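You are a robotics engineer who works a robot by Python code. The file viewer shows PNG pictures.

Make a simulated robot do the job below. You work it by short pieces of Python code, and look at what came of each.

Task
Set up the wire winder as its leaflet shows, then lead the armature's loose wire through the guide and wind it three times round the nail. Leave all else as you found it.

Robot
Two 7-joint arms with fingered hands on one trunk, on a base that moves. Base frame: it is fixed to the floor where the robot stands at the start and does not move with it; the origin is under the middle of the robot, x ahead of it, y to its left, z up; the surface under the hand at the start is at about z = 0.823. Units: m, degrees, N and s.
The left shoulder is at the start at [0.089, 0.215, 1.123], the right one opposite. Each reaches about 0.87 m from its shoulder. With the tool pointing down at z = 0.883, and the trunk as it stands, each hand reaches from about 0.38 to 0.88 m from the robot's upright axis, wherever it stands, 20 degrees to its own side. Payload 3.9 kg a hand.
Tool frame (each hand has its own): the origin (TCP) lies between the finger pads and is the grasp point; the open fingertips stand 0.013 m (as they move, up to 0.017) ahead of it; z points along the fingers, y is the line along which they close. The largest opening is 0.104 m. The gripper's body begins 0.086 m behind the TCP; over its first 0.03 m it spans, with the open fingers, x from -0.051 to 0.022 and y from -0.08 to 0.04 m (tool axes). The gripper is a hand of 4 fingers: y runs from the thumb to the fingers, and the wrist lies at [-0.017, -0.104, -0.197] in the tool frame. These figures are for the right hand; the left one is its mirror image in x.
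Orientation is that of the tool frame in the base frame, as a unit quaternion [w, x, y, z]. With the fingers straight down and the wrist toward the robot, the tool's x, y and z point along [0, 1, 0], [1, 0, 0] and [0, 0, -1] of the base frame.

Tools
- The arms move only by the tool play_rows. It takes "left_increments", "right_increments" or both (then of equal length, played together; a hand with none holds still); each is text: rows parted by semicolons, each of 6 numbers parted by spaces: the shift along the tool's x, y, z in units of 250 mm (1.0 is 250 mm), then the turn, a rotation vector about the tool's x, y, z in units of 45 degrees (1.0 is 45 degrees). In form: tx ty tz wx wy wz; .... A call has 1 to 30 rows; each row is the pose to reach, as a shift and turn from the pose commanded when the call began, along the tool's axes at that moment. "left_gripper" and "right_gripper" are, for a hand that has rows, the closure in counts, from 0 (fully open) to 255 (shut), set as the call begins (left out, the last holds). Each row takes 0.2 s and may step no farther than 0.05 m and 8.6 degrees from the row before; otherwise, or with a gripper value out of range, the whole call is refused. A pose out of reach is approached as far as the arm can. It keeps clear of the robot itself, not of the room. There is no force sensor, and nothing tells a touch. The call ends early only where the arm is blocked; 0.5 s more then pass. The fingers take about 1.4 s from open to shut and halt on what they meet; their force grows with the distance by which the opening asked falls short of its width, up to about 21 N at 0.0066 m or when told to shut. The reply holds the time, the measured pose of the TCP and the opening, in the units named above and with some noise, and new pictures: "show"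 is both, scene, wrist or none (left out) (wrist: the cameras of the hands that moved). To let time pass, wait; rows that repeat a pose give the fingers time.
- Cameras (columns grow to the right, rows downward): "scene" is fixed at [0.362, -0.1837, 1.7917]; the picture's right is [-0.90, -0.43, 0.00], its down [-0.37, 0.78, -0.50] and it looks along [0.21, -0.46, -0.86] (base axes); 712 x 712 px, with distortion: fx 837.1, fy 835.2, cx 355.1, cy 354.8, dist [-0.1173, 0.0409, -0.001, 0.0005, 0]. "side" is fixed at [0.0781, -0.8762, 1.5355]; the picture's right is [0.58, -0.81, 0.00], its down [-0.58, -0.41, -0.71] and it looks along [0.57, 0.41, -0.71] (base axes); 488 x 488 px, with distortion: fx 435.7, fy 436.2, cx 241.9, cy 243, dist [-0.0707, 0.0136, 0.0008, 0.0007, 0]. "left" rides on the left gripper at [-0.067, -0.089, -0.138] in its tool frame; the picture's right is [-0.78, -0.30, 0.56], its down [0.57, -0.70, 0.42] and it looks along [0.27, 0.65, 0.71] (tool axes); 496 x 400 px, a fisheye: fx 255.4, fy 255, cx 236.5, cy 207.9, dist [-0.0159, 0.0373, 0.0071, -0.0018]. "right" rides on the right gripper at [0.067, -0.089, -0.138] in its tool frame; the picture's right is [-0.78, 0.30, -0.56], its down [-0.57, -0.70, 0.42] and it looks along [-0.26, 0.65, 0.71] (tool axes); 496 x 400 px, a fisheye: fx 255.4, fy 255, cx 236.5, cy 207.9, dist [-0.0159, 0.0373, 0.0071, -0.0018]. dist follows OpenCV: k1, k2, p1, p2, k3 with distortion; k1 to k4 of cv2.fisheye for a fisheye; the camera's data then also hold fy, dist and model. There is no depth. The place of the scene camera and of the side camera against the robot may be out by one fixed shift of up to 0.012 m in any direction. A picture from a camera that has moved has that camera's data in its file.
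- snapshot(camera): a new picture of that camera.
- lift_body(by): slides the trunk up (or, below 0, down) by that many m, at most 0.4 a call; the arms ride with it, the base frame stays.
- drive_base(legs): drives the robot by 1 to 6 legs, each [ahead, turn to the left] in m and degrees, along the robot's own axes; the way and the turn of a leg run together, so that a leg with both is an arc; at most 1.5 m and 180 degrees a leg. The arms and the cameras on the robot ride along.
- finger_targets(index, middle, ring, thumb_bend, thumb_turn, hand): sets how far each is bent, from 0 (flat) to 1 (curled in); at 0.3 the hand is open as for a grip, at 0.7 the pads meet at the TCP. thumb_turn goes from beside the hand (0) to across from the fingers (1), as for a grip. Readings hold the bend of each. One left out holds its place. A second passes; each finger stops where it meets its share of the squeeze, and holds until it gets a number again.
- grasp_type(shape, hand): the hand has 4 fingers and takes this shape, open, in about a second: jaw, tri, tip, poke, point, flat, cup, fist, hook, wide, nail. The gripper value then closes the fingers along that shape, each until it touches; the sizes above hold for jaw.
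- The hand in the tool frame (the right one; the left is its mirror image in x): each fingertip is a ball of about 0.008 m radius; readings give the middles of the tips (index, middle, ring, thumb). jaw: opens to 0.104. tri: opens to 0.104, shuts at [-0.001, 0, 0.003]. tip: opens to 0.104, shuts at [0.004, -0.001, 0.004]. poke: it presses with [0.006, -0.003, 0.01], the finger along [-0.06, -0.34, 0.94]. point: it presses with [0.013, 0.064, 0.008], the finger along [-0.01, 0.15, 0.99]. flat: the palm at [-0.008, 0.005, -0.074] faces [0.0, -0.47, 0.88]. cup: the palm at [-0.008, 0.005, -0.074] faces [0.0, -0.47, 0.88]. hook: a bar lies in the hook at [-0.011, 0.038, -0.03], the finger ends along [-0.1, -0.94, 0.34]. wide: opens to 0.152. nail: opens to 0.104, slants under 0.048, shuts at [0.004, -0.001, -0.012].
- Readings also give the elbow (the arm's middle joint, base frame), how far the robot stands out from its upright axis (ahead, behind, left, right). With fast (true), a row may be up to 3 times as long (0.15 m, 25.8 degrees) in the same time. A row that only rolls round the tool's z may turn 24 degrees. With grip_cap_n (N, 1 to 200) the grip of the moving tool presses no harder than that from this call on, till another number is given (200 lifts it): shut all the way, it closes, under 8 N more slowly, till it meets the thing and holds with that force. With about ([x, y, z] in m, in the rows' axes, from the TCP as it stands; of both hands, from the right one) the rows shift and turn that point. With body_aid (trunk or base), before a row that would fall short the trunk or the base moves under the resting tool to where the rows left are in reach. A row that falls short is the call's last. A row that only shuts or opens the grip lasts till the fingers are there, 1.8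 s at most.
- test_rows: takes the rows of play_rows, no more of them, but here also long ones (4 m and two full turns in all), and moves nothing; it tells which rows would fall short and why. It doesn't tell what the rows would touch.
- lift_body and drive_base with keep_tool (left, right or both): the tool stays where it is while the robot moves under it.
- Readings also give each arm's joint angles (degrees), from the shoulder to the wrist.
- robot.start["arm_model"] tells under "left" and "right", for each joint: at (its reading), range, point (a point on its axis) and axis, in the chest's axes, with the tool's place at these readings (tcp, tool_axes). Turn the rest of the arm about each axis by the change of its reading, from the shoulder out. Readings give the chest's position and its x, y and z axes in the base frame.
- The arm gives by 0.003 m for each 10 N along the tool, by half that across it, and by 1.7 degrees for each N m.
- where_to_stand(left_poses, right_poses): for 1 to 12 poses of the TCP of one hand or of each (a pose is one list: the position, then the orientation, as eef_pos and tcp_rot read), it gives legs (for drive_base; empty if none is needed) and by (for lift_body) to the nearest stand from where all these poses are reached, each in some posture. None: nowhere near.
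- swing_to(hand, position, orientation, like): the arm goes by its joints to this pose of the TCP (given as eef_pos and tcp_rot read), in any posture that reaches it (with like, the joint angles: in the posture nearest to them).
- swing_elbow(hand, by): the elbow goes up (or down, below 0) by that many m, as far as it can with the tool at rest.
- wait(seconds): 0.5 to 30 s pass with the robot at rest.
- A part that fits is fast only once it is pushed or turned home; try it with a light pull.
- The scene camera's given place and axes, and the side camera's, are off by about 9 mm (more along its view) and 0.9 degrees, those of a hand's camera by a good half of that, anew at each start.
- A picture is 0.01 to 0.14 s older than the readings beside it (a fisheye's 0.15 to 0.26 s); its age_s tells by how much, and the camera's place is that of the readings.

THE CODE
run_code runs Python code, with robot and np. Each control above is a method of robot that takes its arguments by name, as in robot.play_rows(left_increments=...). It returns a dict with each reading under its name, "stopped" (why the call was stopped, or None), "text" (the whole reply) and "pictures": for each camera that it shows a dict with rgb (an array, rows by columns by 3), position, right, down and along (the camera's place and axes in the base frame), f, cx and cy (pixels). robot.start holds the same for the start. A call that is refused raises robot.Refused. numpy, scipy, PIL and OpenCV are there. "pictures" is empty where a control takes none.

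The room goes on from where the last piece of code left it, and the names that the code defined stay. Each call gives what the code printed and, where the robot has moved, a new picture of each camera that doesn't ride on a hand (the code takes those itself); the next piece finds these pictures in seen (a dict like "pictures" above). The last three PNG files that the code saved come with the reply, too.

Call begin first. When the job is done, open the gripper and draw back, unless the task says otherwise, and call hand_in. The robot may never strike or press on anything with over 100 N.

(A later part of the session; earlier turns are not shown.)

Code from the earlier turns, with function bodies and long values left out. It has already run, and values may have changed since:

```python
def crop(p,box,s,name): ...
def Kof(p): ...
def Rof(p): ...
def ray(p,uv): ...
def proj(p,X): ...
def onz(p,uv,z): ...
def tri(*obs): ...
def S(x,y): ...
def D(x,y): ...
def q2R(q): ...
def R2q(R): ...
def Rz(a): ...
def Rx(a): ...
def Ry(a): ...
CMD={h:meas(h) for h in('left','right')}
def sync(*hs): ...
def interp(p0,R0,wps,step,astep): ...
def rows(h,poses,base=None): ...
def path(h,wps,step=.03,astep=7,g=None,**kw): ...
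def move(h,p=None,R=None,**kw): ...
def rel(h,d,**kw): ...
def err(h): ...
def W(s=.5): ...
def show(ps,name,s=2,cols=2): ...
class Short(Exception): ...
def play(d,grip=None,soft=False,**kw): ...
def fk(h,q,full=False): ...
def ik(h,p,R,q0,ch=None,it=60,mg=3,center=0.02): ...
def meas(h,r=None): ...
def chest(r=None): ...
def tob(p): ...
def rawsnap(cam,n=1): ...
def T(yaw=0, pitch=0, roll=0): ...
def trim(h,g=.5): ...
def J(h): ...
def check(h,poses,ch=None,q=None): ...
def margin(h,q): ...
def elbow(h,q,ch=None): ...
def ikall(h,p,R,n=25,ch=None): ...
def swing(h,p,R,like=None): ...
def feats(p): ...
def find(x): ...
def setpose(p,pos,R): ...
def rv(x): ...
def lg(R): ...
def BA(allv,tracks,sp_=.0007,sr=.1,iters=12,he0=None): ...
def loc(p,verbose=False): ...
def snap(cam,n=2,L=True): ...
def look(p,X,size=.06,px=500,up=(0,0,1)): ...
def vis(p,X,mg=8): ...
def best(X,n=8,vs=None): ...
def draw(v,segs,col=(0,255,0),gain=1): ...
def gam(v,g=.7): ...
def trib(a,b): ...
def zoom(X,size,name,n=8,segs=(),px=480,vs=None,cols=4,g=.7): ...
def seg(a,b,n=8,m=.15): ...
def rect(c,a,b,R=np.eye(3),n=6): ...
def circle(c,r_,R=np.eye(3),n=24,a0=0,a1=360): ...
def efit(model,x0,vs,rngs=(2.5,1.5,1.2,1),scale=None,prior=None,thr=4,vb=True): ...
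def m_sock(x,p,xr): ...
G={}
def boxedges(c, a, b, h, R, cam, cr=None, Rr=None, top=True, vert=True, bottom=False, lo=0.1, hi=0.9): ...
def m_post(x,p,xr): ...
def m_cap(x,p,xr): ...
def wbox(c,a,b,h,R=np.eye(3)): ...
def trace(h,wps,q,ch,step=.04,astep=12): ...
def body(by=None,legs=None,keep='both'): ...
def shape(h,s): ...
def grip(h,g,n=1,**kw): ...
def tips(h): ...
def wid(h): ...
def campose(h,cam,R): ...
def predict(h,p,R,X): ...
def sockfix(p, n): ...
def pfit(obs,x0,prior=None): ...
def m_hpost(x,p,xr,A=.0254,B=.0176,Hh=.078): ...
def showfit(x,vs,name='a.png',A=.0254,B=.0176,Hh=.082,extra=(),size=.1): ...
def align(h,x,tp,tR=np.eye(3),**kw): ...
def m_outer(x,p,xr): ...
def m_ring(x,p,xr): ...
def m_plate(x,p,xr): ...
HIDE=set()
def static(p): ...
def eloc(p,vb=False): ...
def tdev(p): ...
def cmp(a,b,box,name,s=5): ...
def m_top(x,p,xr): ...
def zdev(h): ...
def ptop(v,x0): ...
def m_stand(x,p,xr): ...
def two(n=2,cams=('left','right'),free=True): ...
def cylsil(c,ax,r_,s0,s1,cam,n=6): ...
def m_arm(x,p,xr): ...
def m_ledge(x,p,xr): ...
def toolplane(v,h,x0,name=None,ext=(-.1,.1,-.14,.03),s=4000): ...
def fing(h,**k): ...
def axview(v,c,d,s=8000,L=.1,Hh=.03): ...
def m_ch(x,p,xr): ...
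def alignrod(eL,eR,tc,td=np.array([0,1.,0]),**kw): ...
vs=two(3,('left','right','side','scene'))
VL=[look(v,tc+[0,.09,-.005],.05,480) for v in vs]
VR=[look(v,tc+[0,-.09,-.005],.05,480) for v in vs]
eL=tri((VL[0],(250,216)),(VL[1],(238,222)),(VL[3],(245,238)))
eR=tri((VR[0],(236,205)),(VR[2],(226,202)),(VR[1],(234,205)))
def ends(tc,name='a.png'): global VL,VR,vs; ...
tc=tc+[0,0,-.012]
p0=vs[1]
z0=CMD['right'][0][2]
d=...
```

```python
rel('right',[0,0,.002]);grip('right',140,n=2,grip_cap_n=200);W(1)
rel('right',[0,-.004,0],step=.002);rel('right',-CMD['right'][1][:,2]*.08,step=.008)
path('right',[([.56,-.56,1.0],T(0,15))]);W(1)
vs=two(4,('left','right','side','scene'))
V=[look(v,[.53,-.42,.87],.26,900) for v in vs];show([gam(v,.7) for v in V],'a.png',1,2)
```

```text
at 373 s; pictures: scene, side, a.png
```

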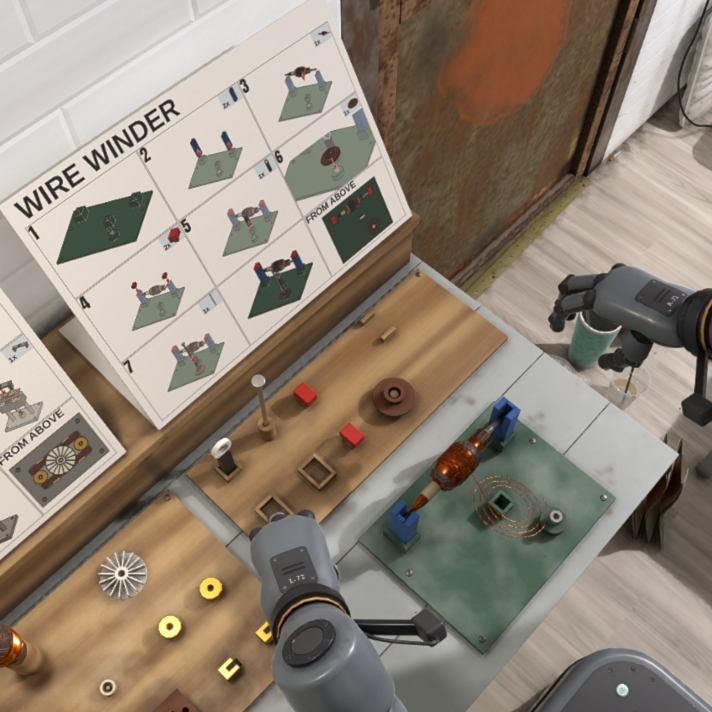

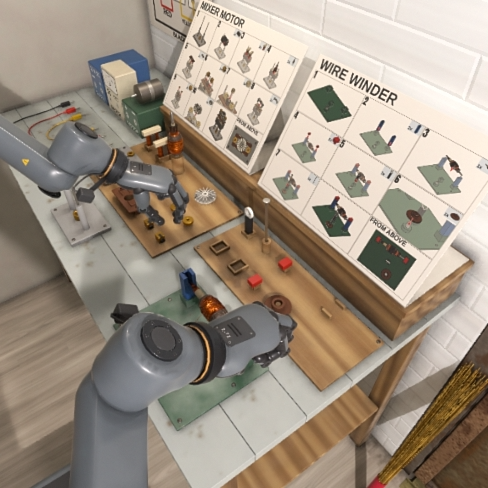

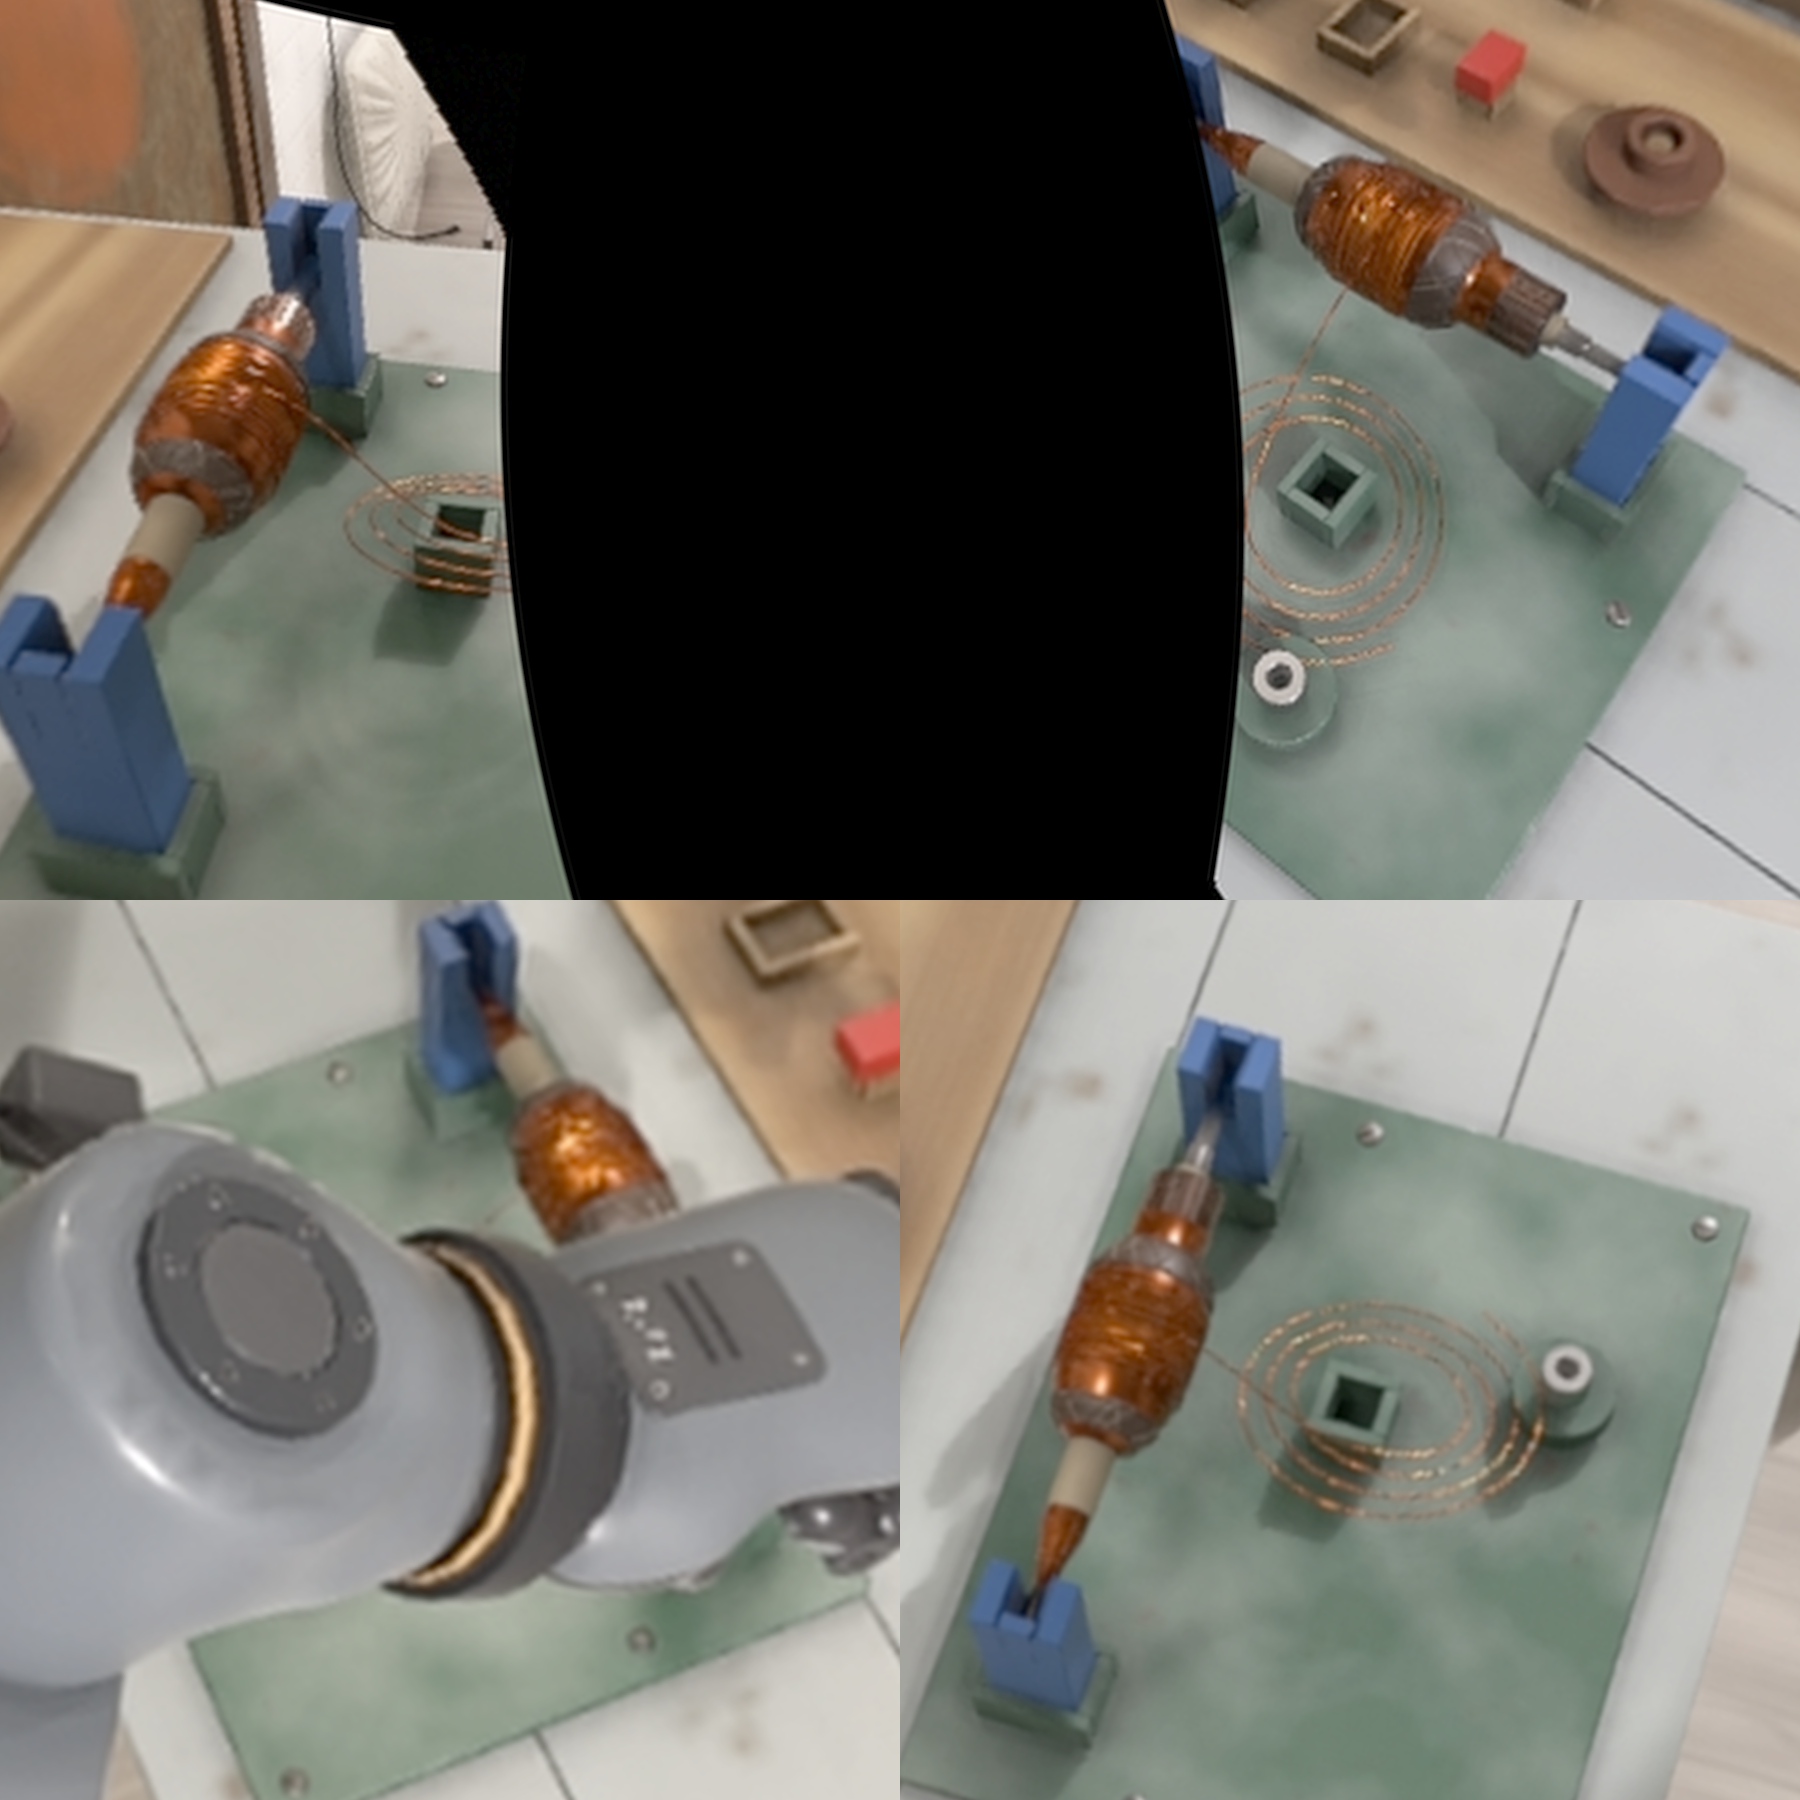

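```python
RC=Ry(-12)@T(90);print(RC)
c0,C0=chest()
for du,dz in[(0,0),(0,-.12),(0,-.2),(.04,-.12)]:
    q,mm,me=trace('right',[CMD['right'],([.68,-.42,1.0],T(70)),([.77,-.355,.92],RC),([.7914,-.3551,.8505],RC)],J('right'),(c0+[du,0,dz],C0));print(du,dz,np.round(q),mm,me)
    q,mm,me=trace('right',[([.77,-.355,.95],RC),([.586,-.483,.96],RC),([.586,-.483,.92],RC),([.586,-.483,.96],RC),([.586,-.309,.96],RC),([.586,-.309,.92],RC)],q,(c0+[du,0,dz],C0));print('   ',np.round(q),mm,me)
```

```text
[[-0.9781  0.      0.2079]
 [ 0.      1.      0.    ]
 [-0.2079  0.     -0.9781]]
0 0 [ 67.   2. -52.  23.  91. -51. -80.] 12.661400731358384 0.01907875875415389
    [ 45.  29. -66.  99.  54. -51. -23.] 28.051006372842025 8.087920748989559e-06
0 -0.12 [ 72.   7. -49.  30.  88. -58. -72.] 3.4168864929135907 7.569050159388549e-05
    [ 59.  37. -65. 110.  65. -56. -14.] 20.09836901812089 1.9121831133294033e-05
0 -0.2 [ 73.  17. -51.  48.  88. -63. -59.] 3.7679323039716905 9.990685101697803e-05
    [ 69.  42. -63. 114.  75. -58. -10.] 19.19713084077658 2.0730299649945105e-05
0.04 -0.12 [ 62.  20. -55.  61.  82. -56. -55.] 3.0 7.826432569292086e-05
    [ 55.  39. -65. 118.  59. -58.  -8.] 11.454474537280532 4.305051712808822e-05
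at 373 s; pictures: none, as the robot has not moved
```

```python
move('left',[.56,-.13,1.03],T(-10,10))
body(by=-.18)
RC=Ry(12)@T(90) if (Ry(12)@T(90))[0,2]>0 else Ry(-12)@T(90);print(RC)
cap1=np.array([.7914,-.3551,.8462]);pg=cap1-RC@[-.001,0,.0038]
path('right',[([.64,-.50,1.02],T(50,5)),([.72,-.38,.99],RC),(pg-RC[:,2]*.06,RC)],g=178);W(.5);print(J('right'),wid('right'))
v=snap('right',2);print(tdev(v),v['nloc'],err('right'))
show([draw(v,wbox(G['cap1'][:3],.025,.017,.012))],'a.png',2)
```

```text
NOTE left hand out of reach, approached as far as the arm can row 1
None [ 0.0785 -0.3992  1.2604] (array([-0.7,  0.9,  1.3]), array([-0.24,  0.08, -0.22])) (array([-0.4, -0.5, -0.1]), array([-0.19, -0.27,  0.17])) [39.7, 112.3, -69.6, 142.8, 18.9, -29.8, 85.0] [12.7, 63.0, -45.6, 141.4, 0.1, -73.9, 73.8]
[[-0.9781  0.      0.2079]
 [ 0.      1.      0.    ]
 [-0.2079  0.     -0.9781]]
[67.9, 14.5, -56.8, 45.8, 89.7, -55.1, -63.6] 0.0314
(array([-1.5,  0.3, -0.3]), array([ 0.02,  0.29, -0.08])) 82 (array([-0.4,  0.3,  0.6]), array([ 0.13,  0.15, -0.08]))
at 381 s; pictures: scene, side, a.png
```

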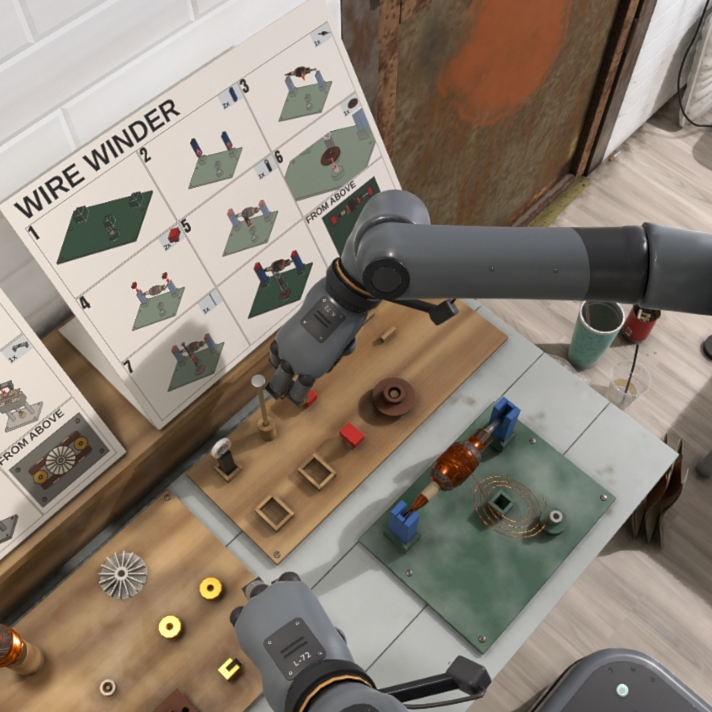

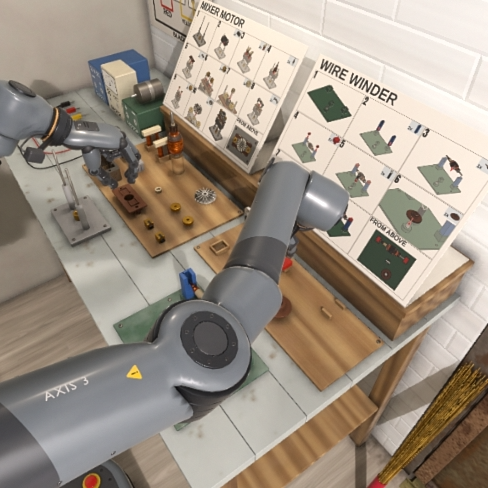

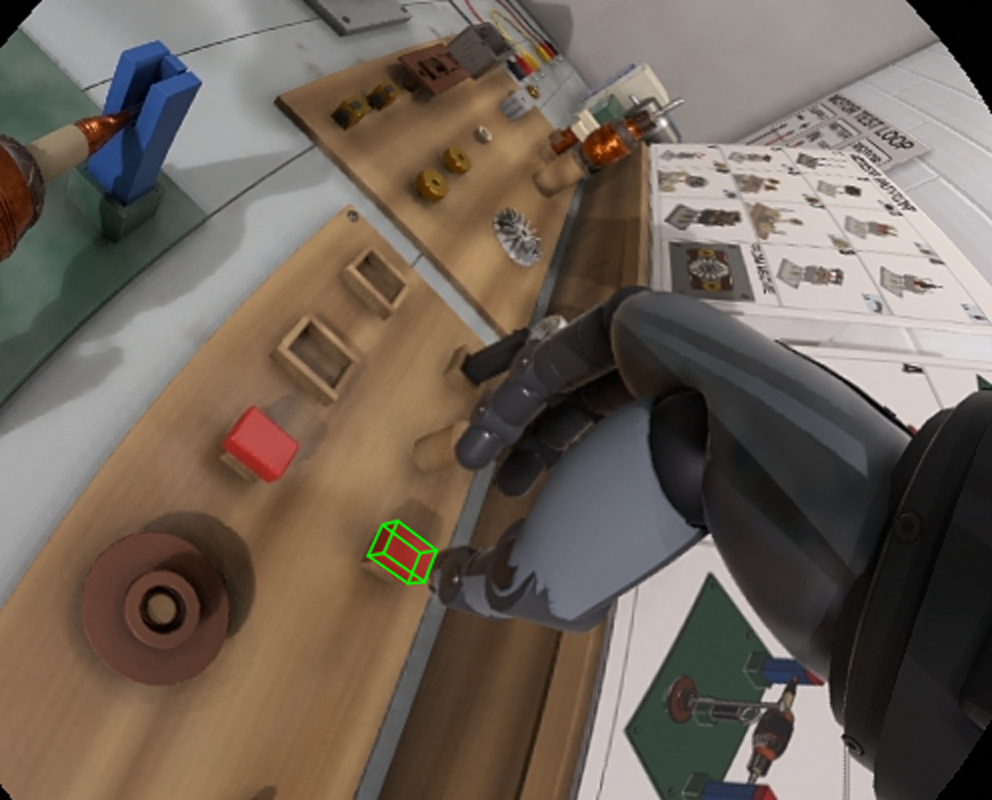

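```python
sync('left')
def test(h,wps,step=.03,astep=7):
    r=robot.test_rows(**{h+'_increments':rows(h,interp(*CMD[h],wps,step,astep)[:30])});print(r['text'][:500])
test('right',[(pg,RC)])
CMD['right']=(CMD['right'][0]+[-.0007,.0002,0],CMD['right'][1])
move('right',pg-RC[:,2]*.02,RC,step=.01);move('right',pg,RC,step=.005);W(.5);v=snap('right',2);print(tdev(v),v['nloc'],J('right'),tips('right').ravel()*1e3)
grip('right',255,n=3,grip_cap_n=8);W(.5);print(wid('right'),tips('right').ravel()*1e3)
v2=snap('right',2);cmp(v,v2,(160,200,300,330),'a.png',4)
```

```text
right hand would fall short: row 2 (row 2: the arm is stretched; short by 0.026 m and 0.0 degrees; the last pose is in reach with the trunk moved by -0.05 m; with body_aid the robot looks for a place from which the rows are in reach)
right fingertips at the last pose, as now bent (base frame): [[0.63, -0.569, 0.844], [0.648, -0.574, 0.848], [0.645, -0.606, 0.909], [0.623, -0.616, 0.847]]
NOTE right hand out of reach, approached as far as the arm can : row 5 (row 5: the arm is stretched; short by 0.007 m and 0.0 degrees)
STOPPED None
Traceback (most recent call last):
  File "code79", line 7, in <module>
    move('right',pg-RC[:,2]*.02,RC,step=.01);move('right',pg,RC,step=.005);W(.5);v=snap('right',2);print(tdev(v),v['nloc'],J('right'),tips('right').ravel()*1e3)
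    ~~~~^^^^^^^^^^^^^^^^^^^^^^^^^^^^^^^^^^^^
  File "code5", line 42, in move
    return path(h,[(CMD[h][0] if p is None else p,CMD[h][1] if R is None else R)],**kw)
  File "code5", line 40, in path
    return play({h:interp(*CMD[h],wps,step,astep)},grip=None if g is None else {h:g},**kw)
  File "code8", line 15, in play
    raise Short(str(r['stopped']))
Short: None
at 382 s; pictures: scene, side
```

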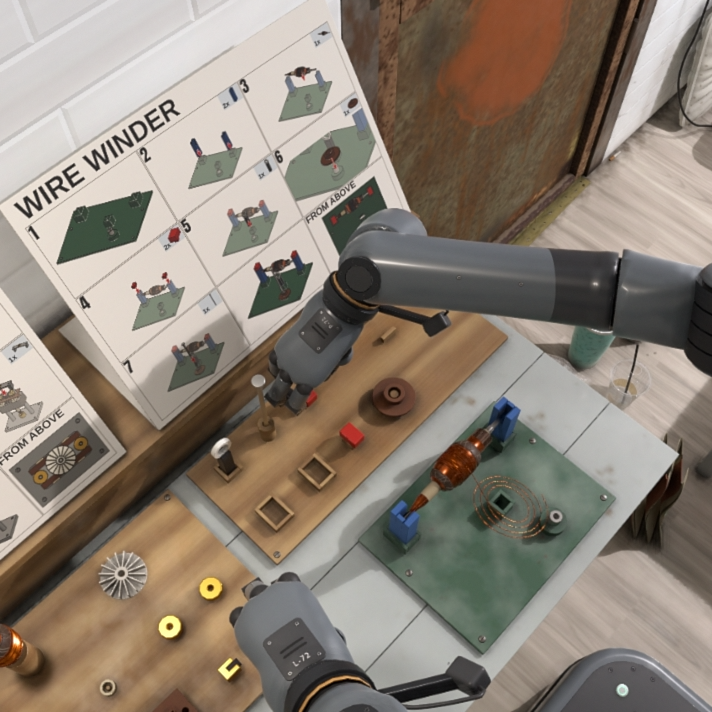

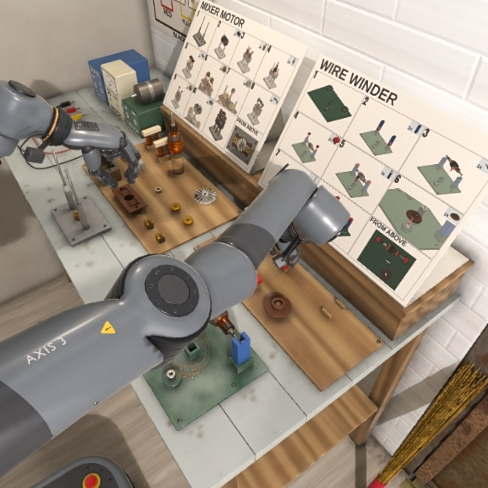

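```python
move('right',pg-RC[:,2]*.07,RC,step=.015)
move('left',[.64,-.15,1.03],T(-35,0));print(J('left'))
body(by=-.10)
def reg(h,n=3,amp=.004):
    # re-estimate the commanded pose from several fresh readings in free air
    dp=[];dr=[];p0,R0=CMD[h]
    for i in range(n):
        move(h,p0+np.array([0,0,amp*((n-1-i)%2)+amp*(i<n-1)]),R0);W(.5);v=snap(h,1);a,b=tdev(v);e=err(h)
        dp.append((a*2+e[0])/3);dr.append((b+e[1])/2)
    dp=np.mean(dp,0)/1e3;dr=np.radians(np.mean(dr,0));CMD[h]=(CMD[h][0]+dp,rv(dr)@CMD[h][1]);print('reg',h,dp*1e3,np.degrees(dr))
reg('right');reg('left')
test('right',[(pg,RC)])
```

```text
[57.0, 90.8, -66.3, 121.5, 81.3, -39.4, 14.8]
None [ 0.0796 -0.3992  1.1604] (array([0.5, 0.2, 0.3]), array([0.09, 0.07, 0.  ])) (array([-1.2,  1.9,  0.1]), array([ 0.13,  0.15, -0.08])) [66.1, 95.1, -59.9, 121.7, 95.4, -50.1, 10.8] [72.1, 22.1, -53.0, 59.6, 87.6, -63.3, -52.2]
reg right [-0.7667  2.0778 -1.3667] [ 0.0917  0.1833 -0.1133]
reg left [ 0.0444 -0.0111 -0.3   ] [0.1417 0.0917 0.0333]
every row is in reach
right fingertips at the last pose, as now bent (base frame): [[0.631, -0.57, 0.845], [0.65, -0.575, 0.849], [0.646, -0.606, 0.91], [0.624, -0.617, 0.848]]
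at 393 s; pictures: scene, side
```

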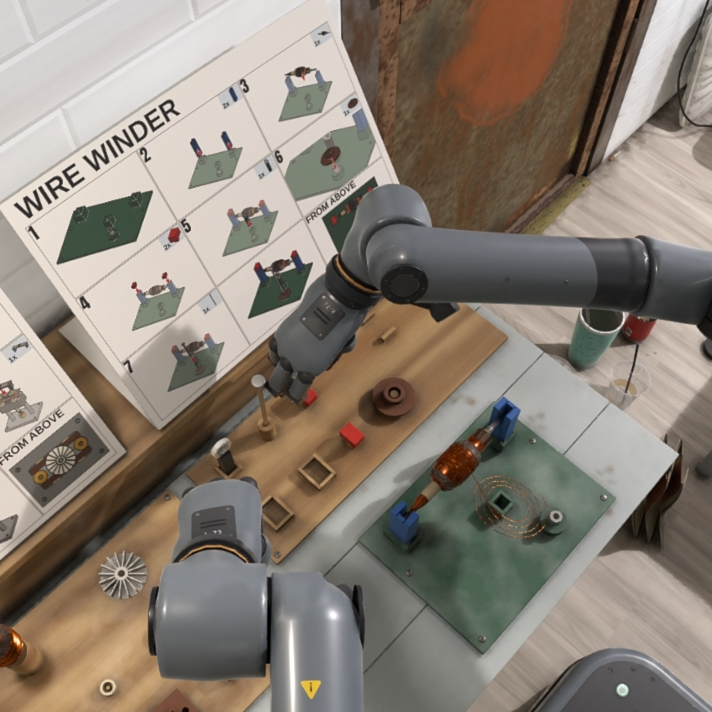

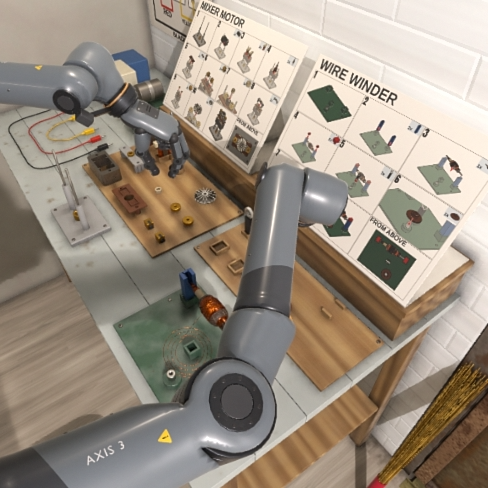

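```python
import inspect
import dis
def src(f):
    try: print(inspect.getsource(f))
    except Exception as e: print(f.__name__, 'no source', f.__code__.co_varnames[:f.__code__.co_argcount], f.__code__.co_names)
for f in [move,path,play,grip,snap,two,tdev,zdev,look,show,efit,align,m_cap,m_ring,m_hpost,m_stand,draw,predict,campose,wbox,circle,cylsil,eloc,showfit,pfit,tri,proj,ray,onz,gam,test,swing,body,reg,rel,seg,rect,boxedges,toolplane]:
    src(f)
vs=two(2)
print(type(vs), [type(v) for v in vs] if not isinstance(vs,dict) else vs.keys())
```

```text
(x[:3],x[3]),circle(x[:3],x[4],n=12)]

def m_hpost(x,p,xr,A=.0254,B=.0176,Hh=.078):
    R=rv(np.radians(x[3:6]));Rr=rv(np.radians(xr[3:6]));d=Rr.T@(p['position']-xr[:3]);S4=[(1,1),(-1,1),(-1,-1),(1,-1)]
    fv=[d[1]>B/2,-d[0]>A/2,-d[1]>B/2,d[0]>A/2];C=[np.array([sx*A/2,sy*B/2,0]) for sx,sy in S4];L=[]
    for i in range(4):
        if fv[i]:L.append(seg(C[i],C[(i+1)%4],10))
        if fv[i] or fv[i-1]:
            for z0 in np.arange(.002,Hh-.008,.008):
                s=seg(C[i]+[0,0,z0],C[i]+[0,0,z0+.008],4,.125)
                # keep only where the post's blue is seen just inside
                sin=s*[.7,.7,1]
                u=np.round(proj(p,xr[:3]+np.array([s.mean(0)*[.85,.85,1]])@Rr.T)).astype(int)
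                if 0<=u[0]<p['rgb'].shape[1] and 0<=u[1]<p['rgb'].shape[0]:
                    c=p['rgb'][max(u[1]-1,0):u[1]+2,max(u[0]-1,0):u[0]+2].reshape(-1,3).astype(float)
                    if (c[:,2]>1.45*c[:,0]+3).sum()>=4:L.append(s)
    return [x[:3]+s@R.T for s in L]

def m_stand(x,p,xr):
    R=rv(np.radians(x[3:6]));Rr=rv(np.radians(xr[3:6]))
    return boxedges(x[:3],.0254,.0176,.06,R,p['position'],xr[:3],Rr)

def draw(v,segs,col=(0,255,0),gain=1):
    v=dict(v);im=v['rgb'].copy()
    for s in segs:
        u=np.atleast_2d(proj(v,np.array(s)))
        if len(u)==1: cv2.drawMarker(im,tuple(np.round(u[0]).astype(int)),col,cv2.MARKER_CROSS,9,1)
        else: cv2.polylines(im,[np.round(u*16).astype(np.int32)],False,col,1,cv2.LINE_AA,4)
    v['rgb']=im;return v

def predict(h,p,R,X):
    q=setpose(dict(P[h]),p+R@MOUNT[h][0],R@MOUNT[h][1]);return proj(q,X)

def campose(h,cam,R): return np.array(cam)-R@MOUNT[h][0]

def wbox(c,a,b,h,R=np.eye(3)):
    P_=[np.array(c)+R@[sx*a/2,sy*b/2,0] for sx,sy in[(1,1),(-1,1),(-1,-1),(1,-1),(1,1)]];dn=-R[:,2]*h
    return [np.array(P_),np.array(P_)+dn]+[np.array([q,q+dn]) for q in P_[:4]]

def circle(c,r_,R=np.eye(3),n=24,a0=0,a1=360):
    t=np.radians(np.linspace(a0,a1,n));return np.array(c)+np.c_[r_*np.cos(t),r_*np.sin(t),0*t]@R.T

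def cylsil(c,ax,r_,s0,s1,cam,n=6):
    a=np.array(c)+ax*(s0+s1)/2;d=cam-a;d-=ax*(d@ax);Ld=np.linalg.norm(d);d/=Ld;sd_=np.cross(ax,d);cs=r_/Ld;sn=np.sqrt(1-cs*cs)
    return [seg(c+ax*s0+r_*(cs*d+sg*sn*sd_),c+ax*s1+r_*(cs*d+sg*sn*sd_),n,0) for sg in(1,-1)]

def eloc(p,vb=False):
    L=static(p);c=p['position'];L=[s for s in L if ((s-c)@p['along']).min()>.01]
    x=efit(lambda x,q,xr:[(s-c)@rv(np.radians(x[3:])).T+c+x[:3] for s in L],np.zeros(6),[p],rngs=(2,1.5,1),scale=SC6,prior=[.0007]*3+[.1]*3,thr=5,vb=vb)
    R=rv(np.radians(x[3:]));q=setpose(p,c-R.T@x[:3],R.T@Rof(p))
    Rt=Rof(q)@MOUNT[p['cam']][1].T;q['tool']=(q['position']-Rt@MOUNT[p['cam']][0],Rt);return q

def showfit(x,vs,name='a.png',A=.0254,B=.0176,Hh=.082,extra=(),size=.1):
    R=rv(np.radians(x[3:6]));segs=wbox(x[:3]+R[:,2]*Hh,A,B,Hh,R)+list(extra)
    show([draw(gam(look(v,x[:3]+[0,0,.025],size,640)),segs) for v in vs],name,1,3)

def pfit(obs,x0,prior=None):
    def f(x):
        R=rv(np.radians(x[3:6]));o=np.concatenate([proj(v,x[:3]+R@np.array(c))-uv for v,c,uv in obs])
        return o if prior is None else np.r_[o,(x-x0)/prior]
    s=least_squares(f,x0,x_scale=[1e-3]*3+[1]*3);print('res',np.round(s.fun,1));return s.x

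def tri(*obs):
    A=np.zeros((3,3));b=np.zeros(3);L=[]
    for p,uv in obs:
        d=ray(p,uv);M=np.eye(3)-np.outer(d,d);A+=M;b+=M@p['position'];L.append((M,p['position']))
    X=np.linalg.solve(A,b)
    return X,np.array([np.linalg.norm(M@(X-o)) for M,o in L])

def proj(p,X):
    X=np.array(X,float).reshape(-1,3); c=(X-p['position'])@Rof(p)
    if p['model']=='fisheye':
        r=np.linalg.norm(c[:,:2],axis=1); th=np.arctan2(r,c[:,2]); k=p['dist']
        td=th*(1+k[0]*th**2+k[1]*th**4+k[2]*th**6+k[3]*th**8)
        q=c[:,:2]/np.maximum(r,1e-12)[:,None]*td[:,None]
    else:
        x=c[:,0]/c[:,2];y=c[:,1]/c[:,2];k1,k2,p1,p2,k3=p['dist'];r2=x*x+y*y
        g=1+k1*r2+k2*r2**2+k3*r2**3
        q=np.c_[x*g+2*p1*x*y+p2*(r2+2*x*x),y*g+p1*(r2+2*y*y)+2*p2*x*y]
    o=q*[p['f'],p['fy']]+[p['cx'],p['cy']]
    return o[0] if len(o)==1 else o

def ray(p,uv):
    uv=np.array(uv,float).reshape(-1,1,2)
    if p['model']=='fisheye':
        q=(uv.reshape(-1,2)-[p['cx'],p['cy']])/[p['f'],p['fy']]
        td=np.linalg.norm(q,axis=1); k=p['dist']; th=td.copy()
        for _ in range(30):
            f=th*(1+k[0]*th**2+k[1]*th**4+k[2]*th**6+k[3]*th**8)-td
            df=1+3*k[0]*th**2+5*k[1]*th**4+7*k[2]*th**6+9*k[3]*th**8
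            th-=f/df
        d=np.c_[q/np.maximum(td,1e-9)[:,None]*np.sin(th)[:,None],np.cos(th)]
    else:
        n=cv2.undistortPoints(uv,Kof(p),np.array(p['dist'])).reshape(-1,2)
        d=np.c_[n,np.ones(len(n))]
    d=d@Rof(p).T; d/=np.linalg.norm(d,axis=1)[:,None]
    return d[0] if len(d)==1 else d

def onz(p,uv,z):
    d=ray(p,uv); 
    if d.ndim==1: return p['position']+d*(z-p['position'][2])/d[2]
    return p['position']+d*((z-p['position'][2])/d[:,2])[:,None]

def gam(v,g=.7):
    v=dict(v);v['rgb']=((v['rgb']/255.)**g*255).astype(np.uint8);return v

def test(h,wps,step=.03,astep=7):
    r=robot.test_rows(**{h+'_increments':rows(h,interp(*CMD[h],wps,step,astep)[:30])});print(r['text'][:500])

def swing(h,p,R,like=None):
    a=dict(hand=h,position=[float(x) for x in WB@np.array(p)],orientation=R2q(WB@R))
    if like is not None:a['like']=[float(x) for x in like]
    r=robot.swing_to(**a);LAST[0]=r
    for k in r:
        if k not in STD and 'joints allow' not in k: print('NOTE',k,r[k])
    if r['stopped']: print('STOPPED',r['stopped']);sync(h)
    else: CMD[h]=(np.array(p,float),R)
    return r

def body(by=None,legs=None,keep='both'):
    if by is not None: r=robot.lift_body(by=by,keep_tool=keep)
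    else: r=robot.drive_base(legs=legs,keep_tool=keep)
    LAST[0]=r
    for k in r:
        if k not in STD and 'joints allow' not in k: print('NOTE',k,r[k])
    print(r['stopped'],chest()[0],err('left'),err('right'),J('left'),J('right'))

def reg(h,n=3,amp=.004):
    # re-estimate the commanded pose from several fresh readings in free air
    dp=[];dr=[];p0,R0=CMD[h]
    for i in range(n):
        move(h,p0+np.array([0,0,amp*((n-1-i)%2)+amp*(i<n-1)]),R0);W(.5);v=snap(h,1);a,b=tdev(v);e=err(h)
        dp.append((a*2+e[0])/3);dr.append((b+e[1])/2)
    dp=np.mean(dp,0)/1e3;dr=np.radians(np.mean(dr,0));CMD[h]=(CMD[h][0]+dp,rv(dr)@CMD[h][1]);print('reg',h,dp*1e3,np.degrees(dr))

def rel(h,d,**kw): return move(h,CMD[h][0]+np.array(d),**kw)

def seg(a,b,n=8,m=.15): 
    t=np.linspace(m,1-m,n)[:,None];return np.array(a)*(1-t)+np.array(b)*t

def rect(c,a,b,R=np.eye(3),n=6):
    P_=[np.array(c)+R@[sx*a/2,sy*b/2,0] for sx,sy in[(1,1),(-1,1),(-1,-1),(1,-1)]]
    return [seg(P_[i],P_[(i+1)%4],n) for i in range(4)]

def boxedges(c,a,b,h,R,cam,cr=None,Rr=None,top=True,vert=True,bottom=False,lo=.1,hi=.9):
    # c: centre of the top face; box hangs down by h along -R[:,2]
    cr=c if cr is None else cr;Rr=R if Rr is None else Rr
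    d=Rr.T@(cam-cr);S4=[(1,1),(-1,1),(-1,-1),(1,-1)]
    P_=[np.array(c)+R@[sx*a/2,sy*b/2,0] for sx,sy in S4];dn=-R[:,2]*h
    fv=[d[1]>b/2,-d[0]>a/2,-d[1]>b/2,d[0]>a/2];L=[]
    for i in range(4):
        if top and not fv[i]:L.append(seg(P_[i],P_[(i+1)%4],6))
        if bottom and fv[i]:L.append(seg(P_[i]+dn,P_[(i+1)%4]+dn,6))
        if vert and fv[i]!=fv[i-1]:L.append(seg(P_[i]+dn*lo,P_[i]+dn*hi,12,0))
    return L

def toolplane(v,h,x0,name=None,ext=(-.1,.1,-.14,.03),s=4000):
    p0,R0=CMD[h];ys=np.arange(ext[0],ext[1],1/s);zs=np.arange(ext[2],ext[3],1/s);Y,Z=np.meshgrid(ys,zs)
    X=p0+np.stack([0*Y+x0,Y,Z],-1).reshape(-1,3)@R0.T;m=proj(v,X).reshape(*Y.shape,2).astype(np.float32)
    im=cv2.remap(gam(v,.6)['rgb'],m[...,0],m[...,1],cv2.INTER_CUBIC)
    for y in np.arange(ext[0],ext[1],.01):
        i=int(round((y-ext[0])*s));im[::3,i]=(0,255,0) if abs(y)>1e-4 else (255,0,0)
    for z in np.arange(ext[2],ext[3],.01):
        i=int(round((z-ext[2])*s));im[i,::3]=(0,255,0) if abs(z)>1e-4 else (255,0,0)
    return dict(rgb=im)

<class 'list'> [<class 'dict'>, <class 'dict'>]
at 393 s; pictures: none, as the robot has not moved
```

```python
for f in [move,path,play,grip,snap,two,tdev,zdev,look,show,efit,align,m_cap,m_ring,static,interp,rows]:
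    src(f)
print(HIDE)
show([gam(v) for v in vs],'a.png',2,2)
```

```text
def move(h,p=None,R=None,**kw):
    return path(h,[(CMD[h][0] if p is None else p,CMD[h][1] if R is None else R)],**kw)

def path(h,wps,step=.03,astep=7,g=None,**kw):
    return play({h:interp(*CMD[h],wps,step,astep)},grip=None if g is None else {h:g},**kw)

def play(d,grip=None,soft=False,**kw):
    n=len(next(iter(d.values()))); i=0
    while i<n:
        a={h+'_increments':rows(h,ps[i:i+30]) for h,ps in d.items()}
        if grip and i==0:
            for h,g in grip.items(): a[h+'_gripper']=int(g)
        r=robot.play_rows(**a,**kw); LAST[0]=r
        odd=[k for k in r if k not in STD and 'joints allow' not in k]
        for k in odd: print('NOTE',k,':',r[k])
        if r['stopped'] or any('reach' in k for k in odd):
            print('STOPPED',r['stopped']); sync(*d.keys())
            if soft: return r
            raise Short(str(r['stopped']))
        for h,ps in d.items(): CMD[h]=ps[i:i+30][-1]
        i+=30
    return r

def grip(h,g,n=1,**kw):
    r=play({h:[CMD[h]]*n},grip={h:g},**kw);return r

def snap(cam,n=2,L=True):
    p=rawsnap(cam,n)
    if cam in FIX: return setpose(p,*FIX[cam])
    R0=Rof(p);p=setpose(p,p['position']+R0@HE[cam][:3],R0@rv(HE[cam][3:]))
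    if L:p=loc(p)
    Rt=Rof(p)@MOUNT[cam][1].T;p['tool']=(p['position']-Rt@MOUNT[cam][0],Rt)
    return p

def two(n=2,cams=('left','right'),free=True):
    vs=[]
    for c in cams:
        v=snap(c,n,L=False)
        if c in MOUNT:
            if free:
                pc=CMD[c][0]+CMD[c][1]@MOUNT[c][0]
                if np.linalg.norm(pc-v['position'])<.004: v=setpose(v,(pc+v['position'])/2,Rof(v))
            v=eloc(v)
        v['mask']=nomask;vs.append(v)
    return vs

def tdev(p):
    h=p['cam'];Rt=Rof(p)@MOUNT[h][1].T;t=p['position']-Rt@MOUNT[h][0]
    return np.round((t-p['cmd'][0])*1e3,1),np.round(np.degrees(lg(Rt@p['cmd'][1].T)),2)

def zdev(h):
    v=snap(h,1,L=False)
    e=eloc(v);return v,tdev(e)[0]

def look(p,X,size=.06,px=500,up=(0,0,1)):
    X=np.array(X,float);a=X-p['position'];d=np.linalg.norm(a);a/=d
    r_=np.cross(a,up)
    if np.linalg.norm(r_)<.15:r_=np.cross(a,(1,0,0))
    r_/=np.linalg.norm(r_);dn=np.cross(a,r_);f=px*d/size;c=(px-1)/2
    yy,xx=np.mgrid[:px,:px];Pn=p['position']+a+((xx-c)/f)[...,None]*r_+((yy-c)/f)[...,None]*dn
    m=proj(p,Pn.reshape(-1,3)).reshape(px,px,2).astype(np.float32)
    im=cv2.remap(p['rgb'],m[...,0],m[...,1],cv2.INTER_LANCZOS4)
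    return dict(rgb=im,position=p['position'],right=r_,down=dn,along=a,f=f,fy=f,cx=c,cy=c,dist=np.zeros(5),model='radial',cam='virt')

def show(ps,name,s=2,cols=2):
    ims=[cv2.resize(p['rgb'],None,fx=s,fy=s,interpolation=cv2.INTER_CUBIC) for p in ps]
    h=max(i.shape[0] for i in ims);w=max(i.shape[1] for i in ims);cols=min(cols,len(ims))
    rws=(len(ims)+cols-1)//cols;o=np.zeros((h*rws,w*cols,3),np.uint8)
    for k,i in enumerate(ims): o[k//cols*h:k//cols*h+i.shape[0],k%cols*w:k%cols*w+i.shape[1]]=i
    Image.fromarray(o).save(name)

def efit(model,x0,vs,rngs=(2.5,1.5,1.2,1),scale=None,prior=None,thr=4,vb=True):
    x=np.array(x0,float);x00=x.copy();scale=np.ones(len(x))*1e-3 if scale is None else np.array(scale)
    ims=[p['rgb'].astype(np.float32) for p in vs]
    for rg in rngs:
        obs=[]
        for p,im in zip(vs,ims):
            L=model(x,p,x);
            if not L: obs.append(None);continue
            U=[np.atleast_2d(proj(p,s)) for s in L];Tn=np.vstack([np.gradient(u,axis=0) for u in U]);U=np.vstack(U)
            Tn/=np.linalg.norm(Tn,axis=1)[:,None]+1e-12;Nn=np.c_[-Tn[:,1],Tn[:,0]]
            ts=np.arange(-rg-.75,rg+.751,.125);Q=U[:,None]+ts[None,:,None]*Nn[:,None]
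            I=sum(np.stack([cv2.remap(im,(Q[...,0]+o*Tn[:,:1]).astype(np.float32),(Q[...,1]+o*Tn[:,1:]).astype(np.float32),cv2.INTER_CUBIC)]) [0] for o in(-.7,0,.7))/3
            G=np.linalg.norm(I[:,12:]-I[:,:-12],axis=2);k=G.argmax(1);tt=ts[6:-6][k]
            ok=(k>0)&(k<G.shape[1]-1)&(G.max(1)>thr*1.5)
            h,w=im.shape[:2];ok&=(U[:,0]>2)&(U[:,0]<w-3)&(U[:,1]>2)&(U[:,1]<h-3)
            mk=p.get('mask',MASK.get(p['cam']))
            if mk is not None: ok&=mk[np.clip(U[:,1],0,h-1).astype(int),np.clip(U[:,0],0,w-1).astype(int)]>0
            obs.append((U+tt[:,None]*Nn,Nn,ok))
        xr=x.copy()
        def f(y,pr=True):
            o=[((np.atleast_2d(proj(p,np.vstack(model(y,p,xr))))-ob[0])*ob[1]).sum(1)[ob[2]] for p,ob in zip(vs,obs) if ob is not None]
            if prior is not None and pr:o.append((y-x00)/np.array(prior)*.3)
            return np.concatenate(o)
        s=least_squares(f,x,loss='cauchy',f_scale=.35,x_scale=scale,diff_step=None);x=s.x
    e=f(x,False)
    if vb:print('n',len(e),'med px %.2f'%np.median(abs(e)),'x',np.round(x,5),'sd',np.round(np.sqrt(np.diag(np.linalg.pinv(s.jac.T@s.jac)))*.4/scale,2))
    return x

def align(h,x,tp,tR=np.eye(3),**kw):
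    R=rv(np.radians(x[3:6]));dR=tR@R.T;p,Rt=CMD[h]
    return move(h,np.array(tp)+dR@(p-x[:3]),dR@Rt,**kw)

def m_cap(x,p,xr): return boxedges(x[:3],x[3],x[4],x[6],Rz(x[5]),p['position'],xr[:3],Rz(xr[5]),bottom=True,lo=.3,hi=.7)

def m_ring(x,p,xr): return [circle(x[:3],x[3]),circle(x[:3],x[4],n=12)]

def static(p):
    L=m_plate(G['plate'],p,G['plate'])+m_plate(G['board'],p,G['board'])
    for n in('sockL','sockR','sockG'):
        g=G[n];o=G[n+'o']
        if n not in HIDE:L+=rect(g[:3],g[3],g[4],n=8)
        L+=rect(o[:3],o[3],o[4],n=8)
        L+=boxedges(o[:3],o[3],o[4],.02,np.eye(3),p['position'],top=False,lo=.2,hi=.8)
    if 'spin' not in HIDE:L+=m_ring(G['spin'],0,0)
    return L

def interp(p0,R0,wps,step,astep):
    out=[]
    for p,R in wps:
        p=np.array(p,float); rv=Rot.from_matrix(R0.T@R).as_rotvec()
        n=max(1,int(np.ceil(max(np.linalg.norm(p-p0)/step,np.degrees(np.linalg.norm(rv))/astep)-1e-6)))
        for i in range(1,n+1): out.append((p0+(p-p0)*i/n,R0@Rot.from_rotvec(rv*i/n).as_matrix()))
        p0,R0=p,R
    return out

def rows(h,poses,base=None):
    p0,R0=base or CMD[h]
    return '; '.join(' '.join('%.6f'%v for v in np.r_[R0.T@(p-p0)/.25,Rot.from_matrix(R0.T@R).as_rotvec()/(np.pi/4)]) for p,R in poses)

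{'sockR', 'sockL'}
at 393 s; pictures: a.png
```

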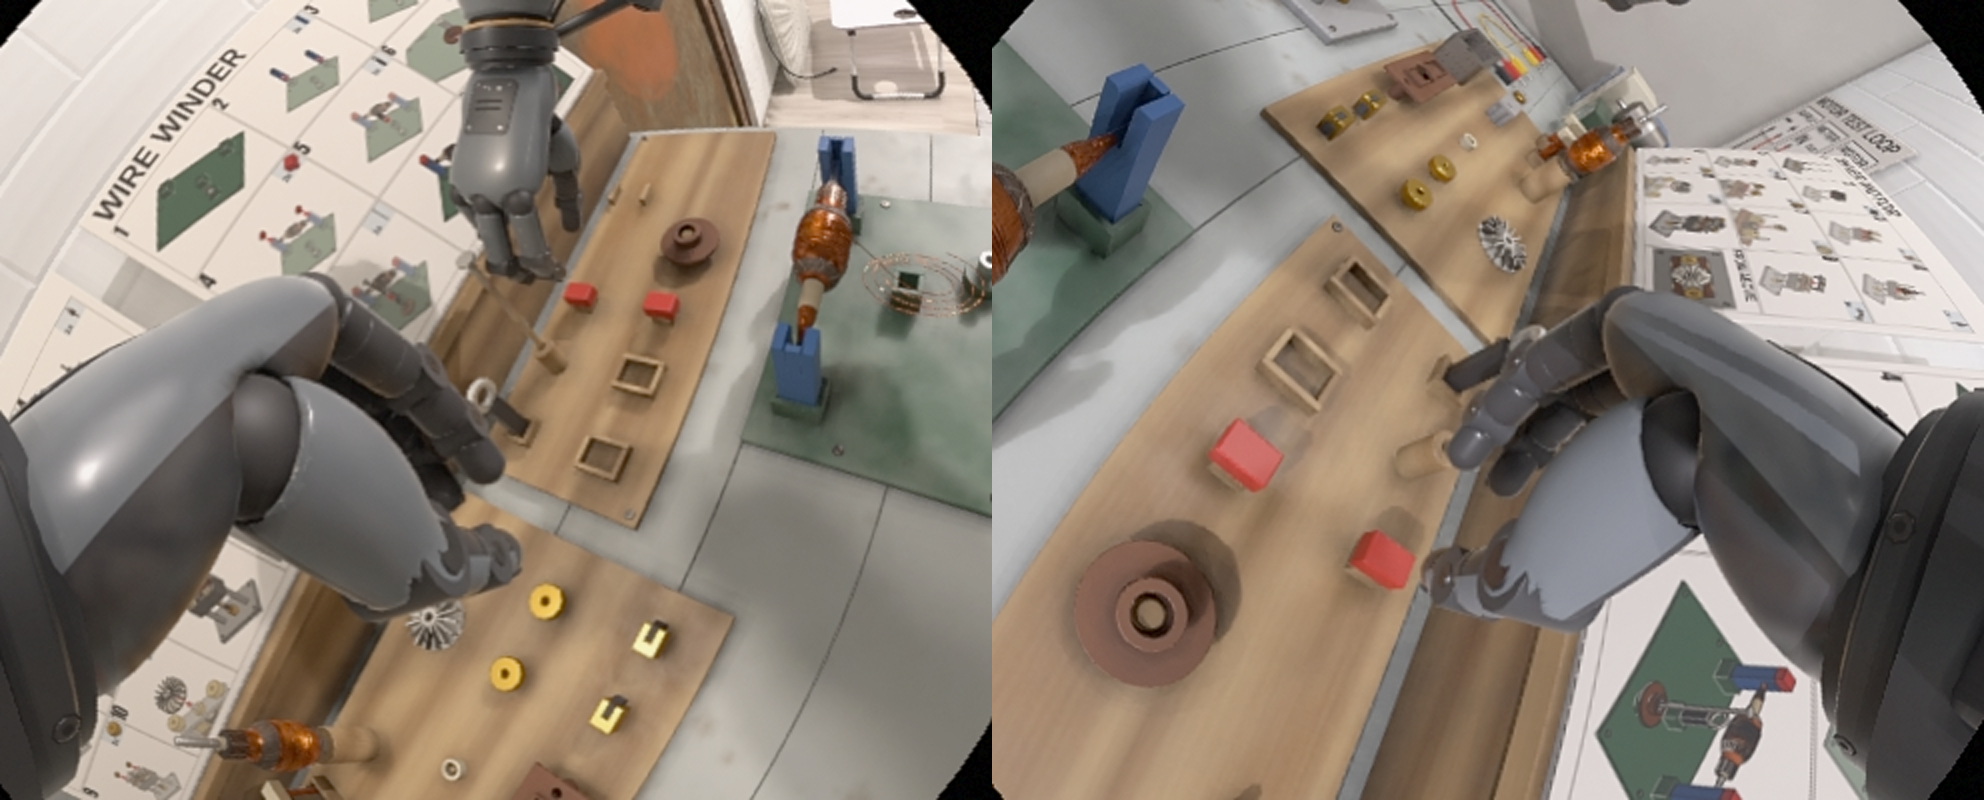

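```python
move('right',pg-RC[:,2]*.025,RC,step=.01)
W(.5)
vs=two(2)
print(tdev(vs[1]))
show([gam(look(v,cap1+[0,0,.02],.14,640)) for v in vs]+[gam(look(snap('scene'),cap1+[0,0,.02],.14,640))],'a.png',1,3)
```

```text
(array([-0.2, -0.6, -0.4]), array([-0.21, -0.13,  0.01]))
at 395 s; pictures: scene, side, a.png
```

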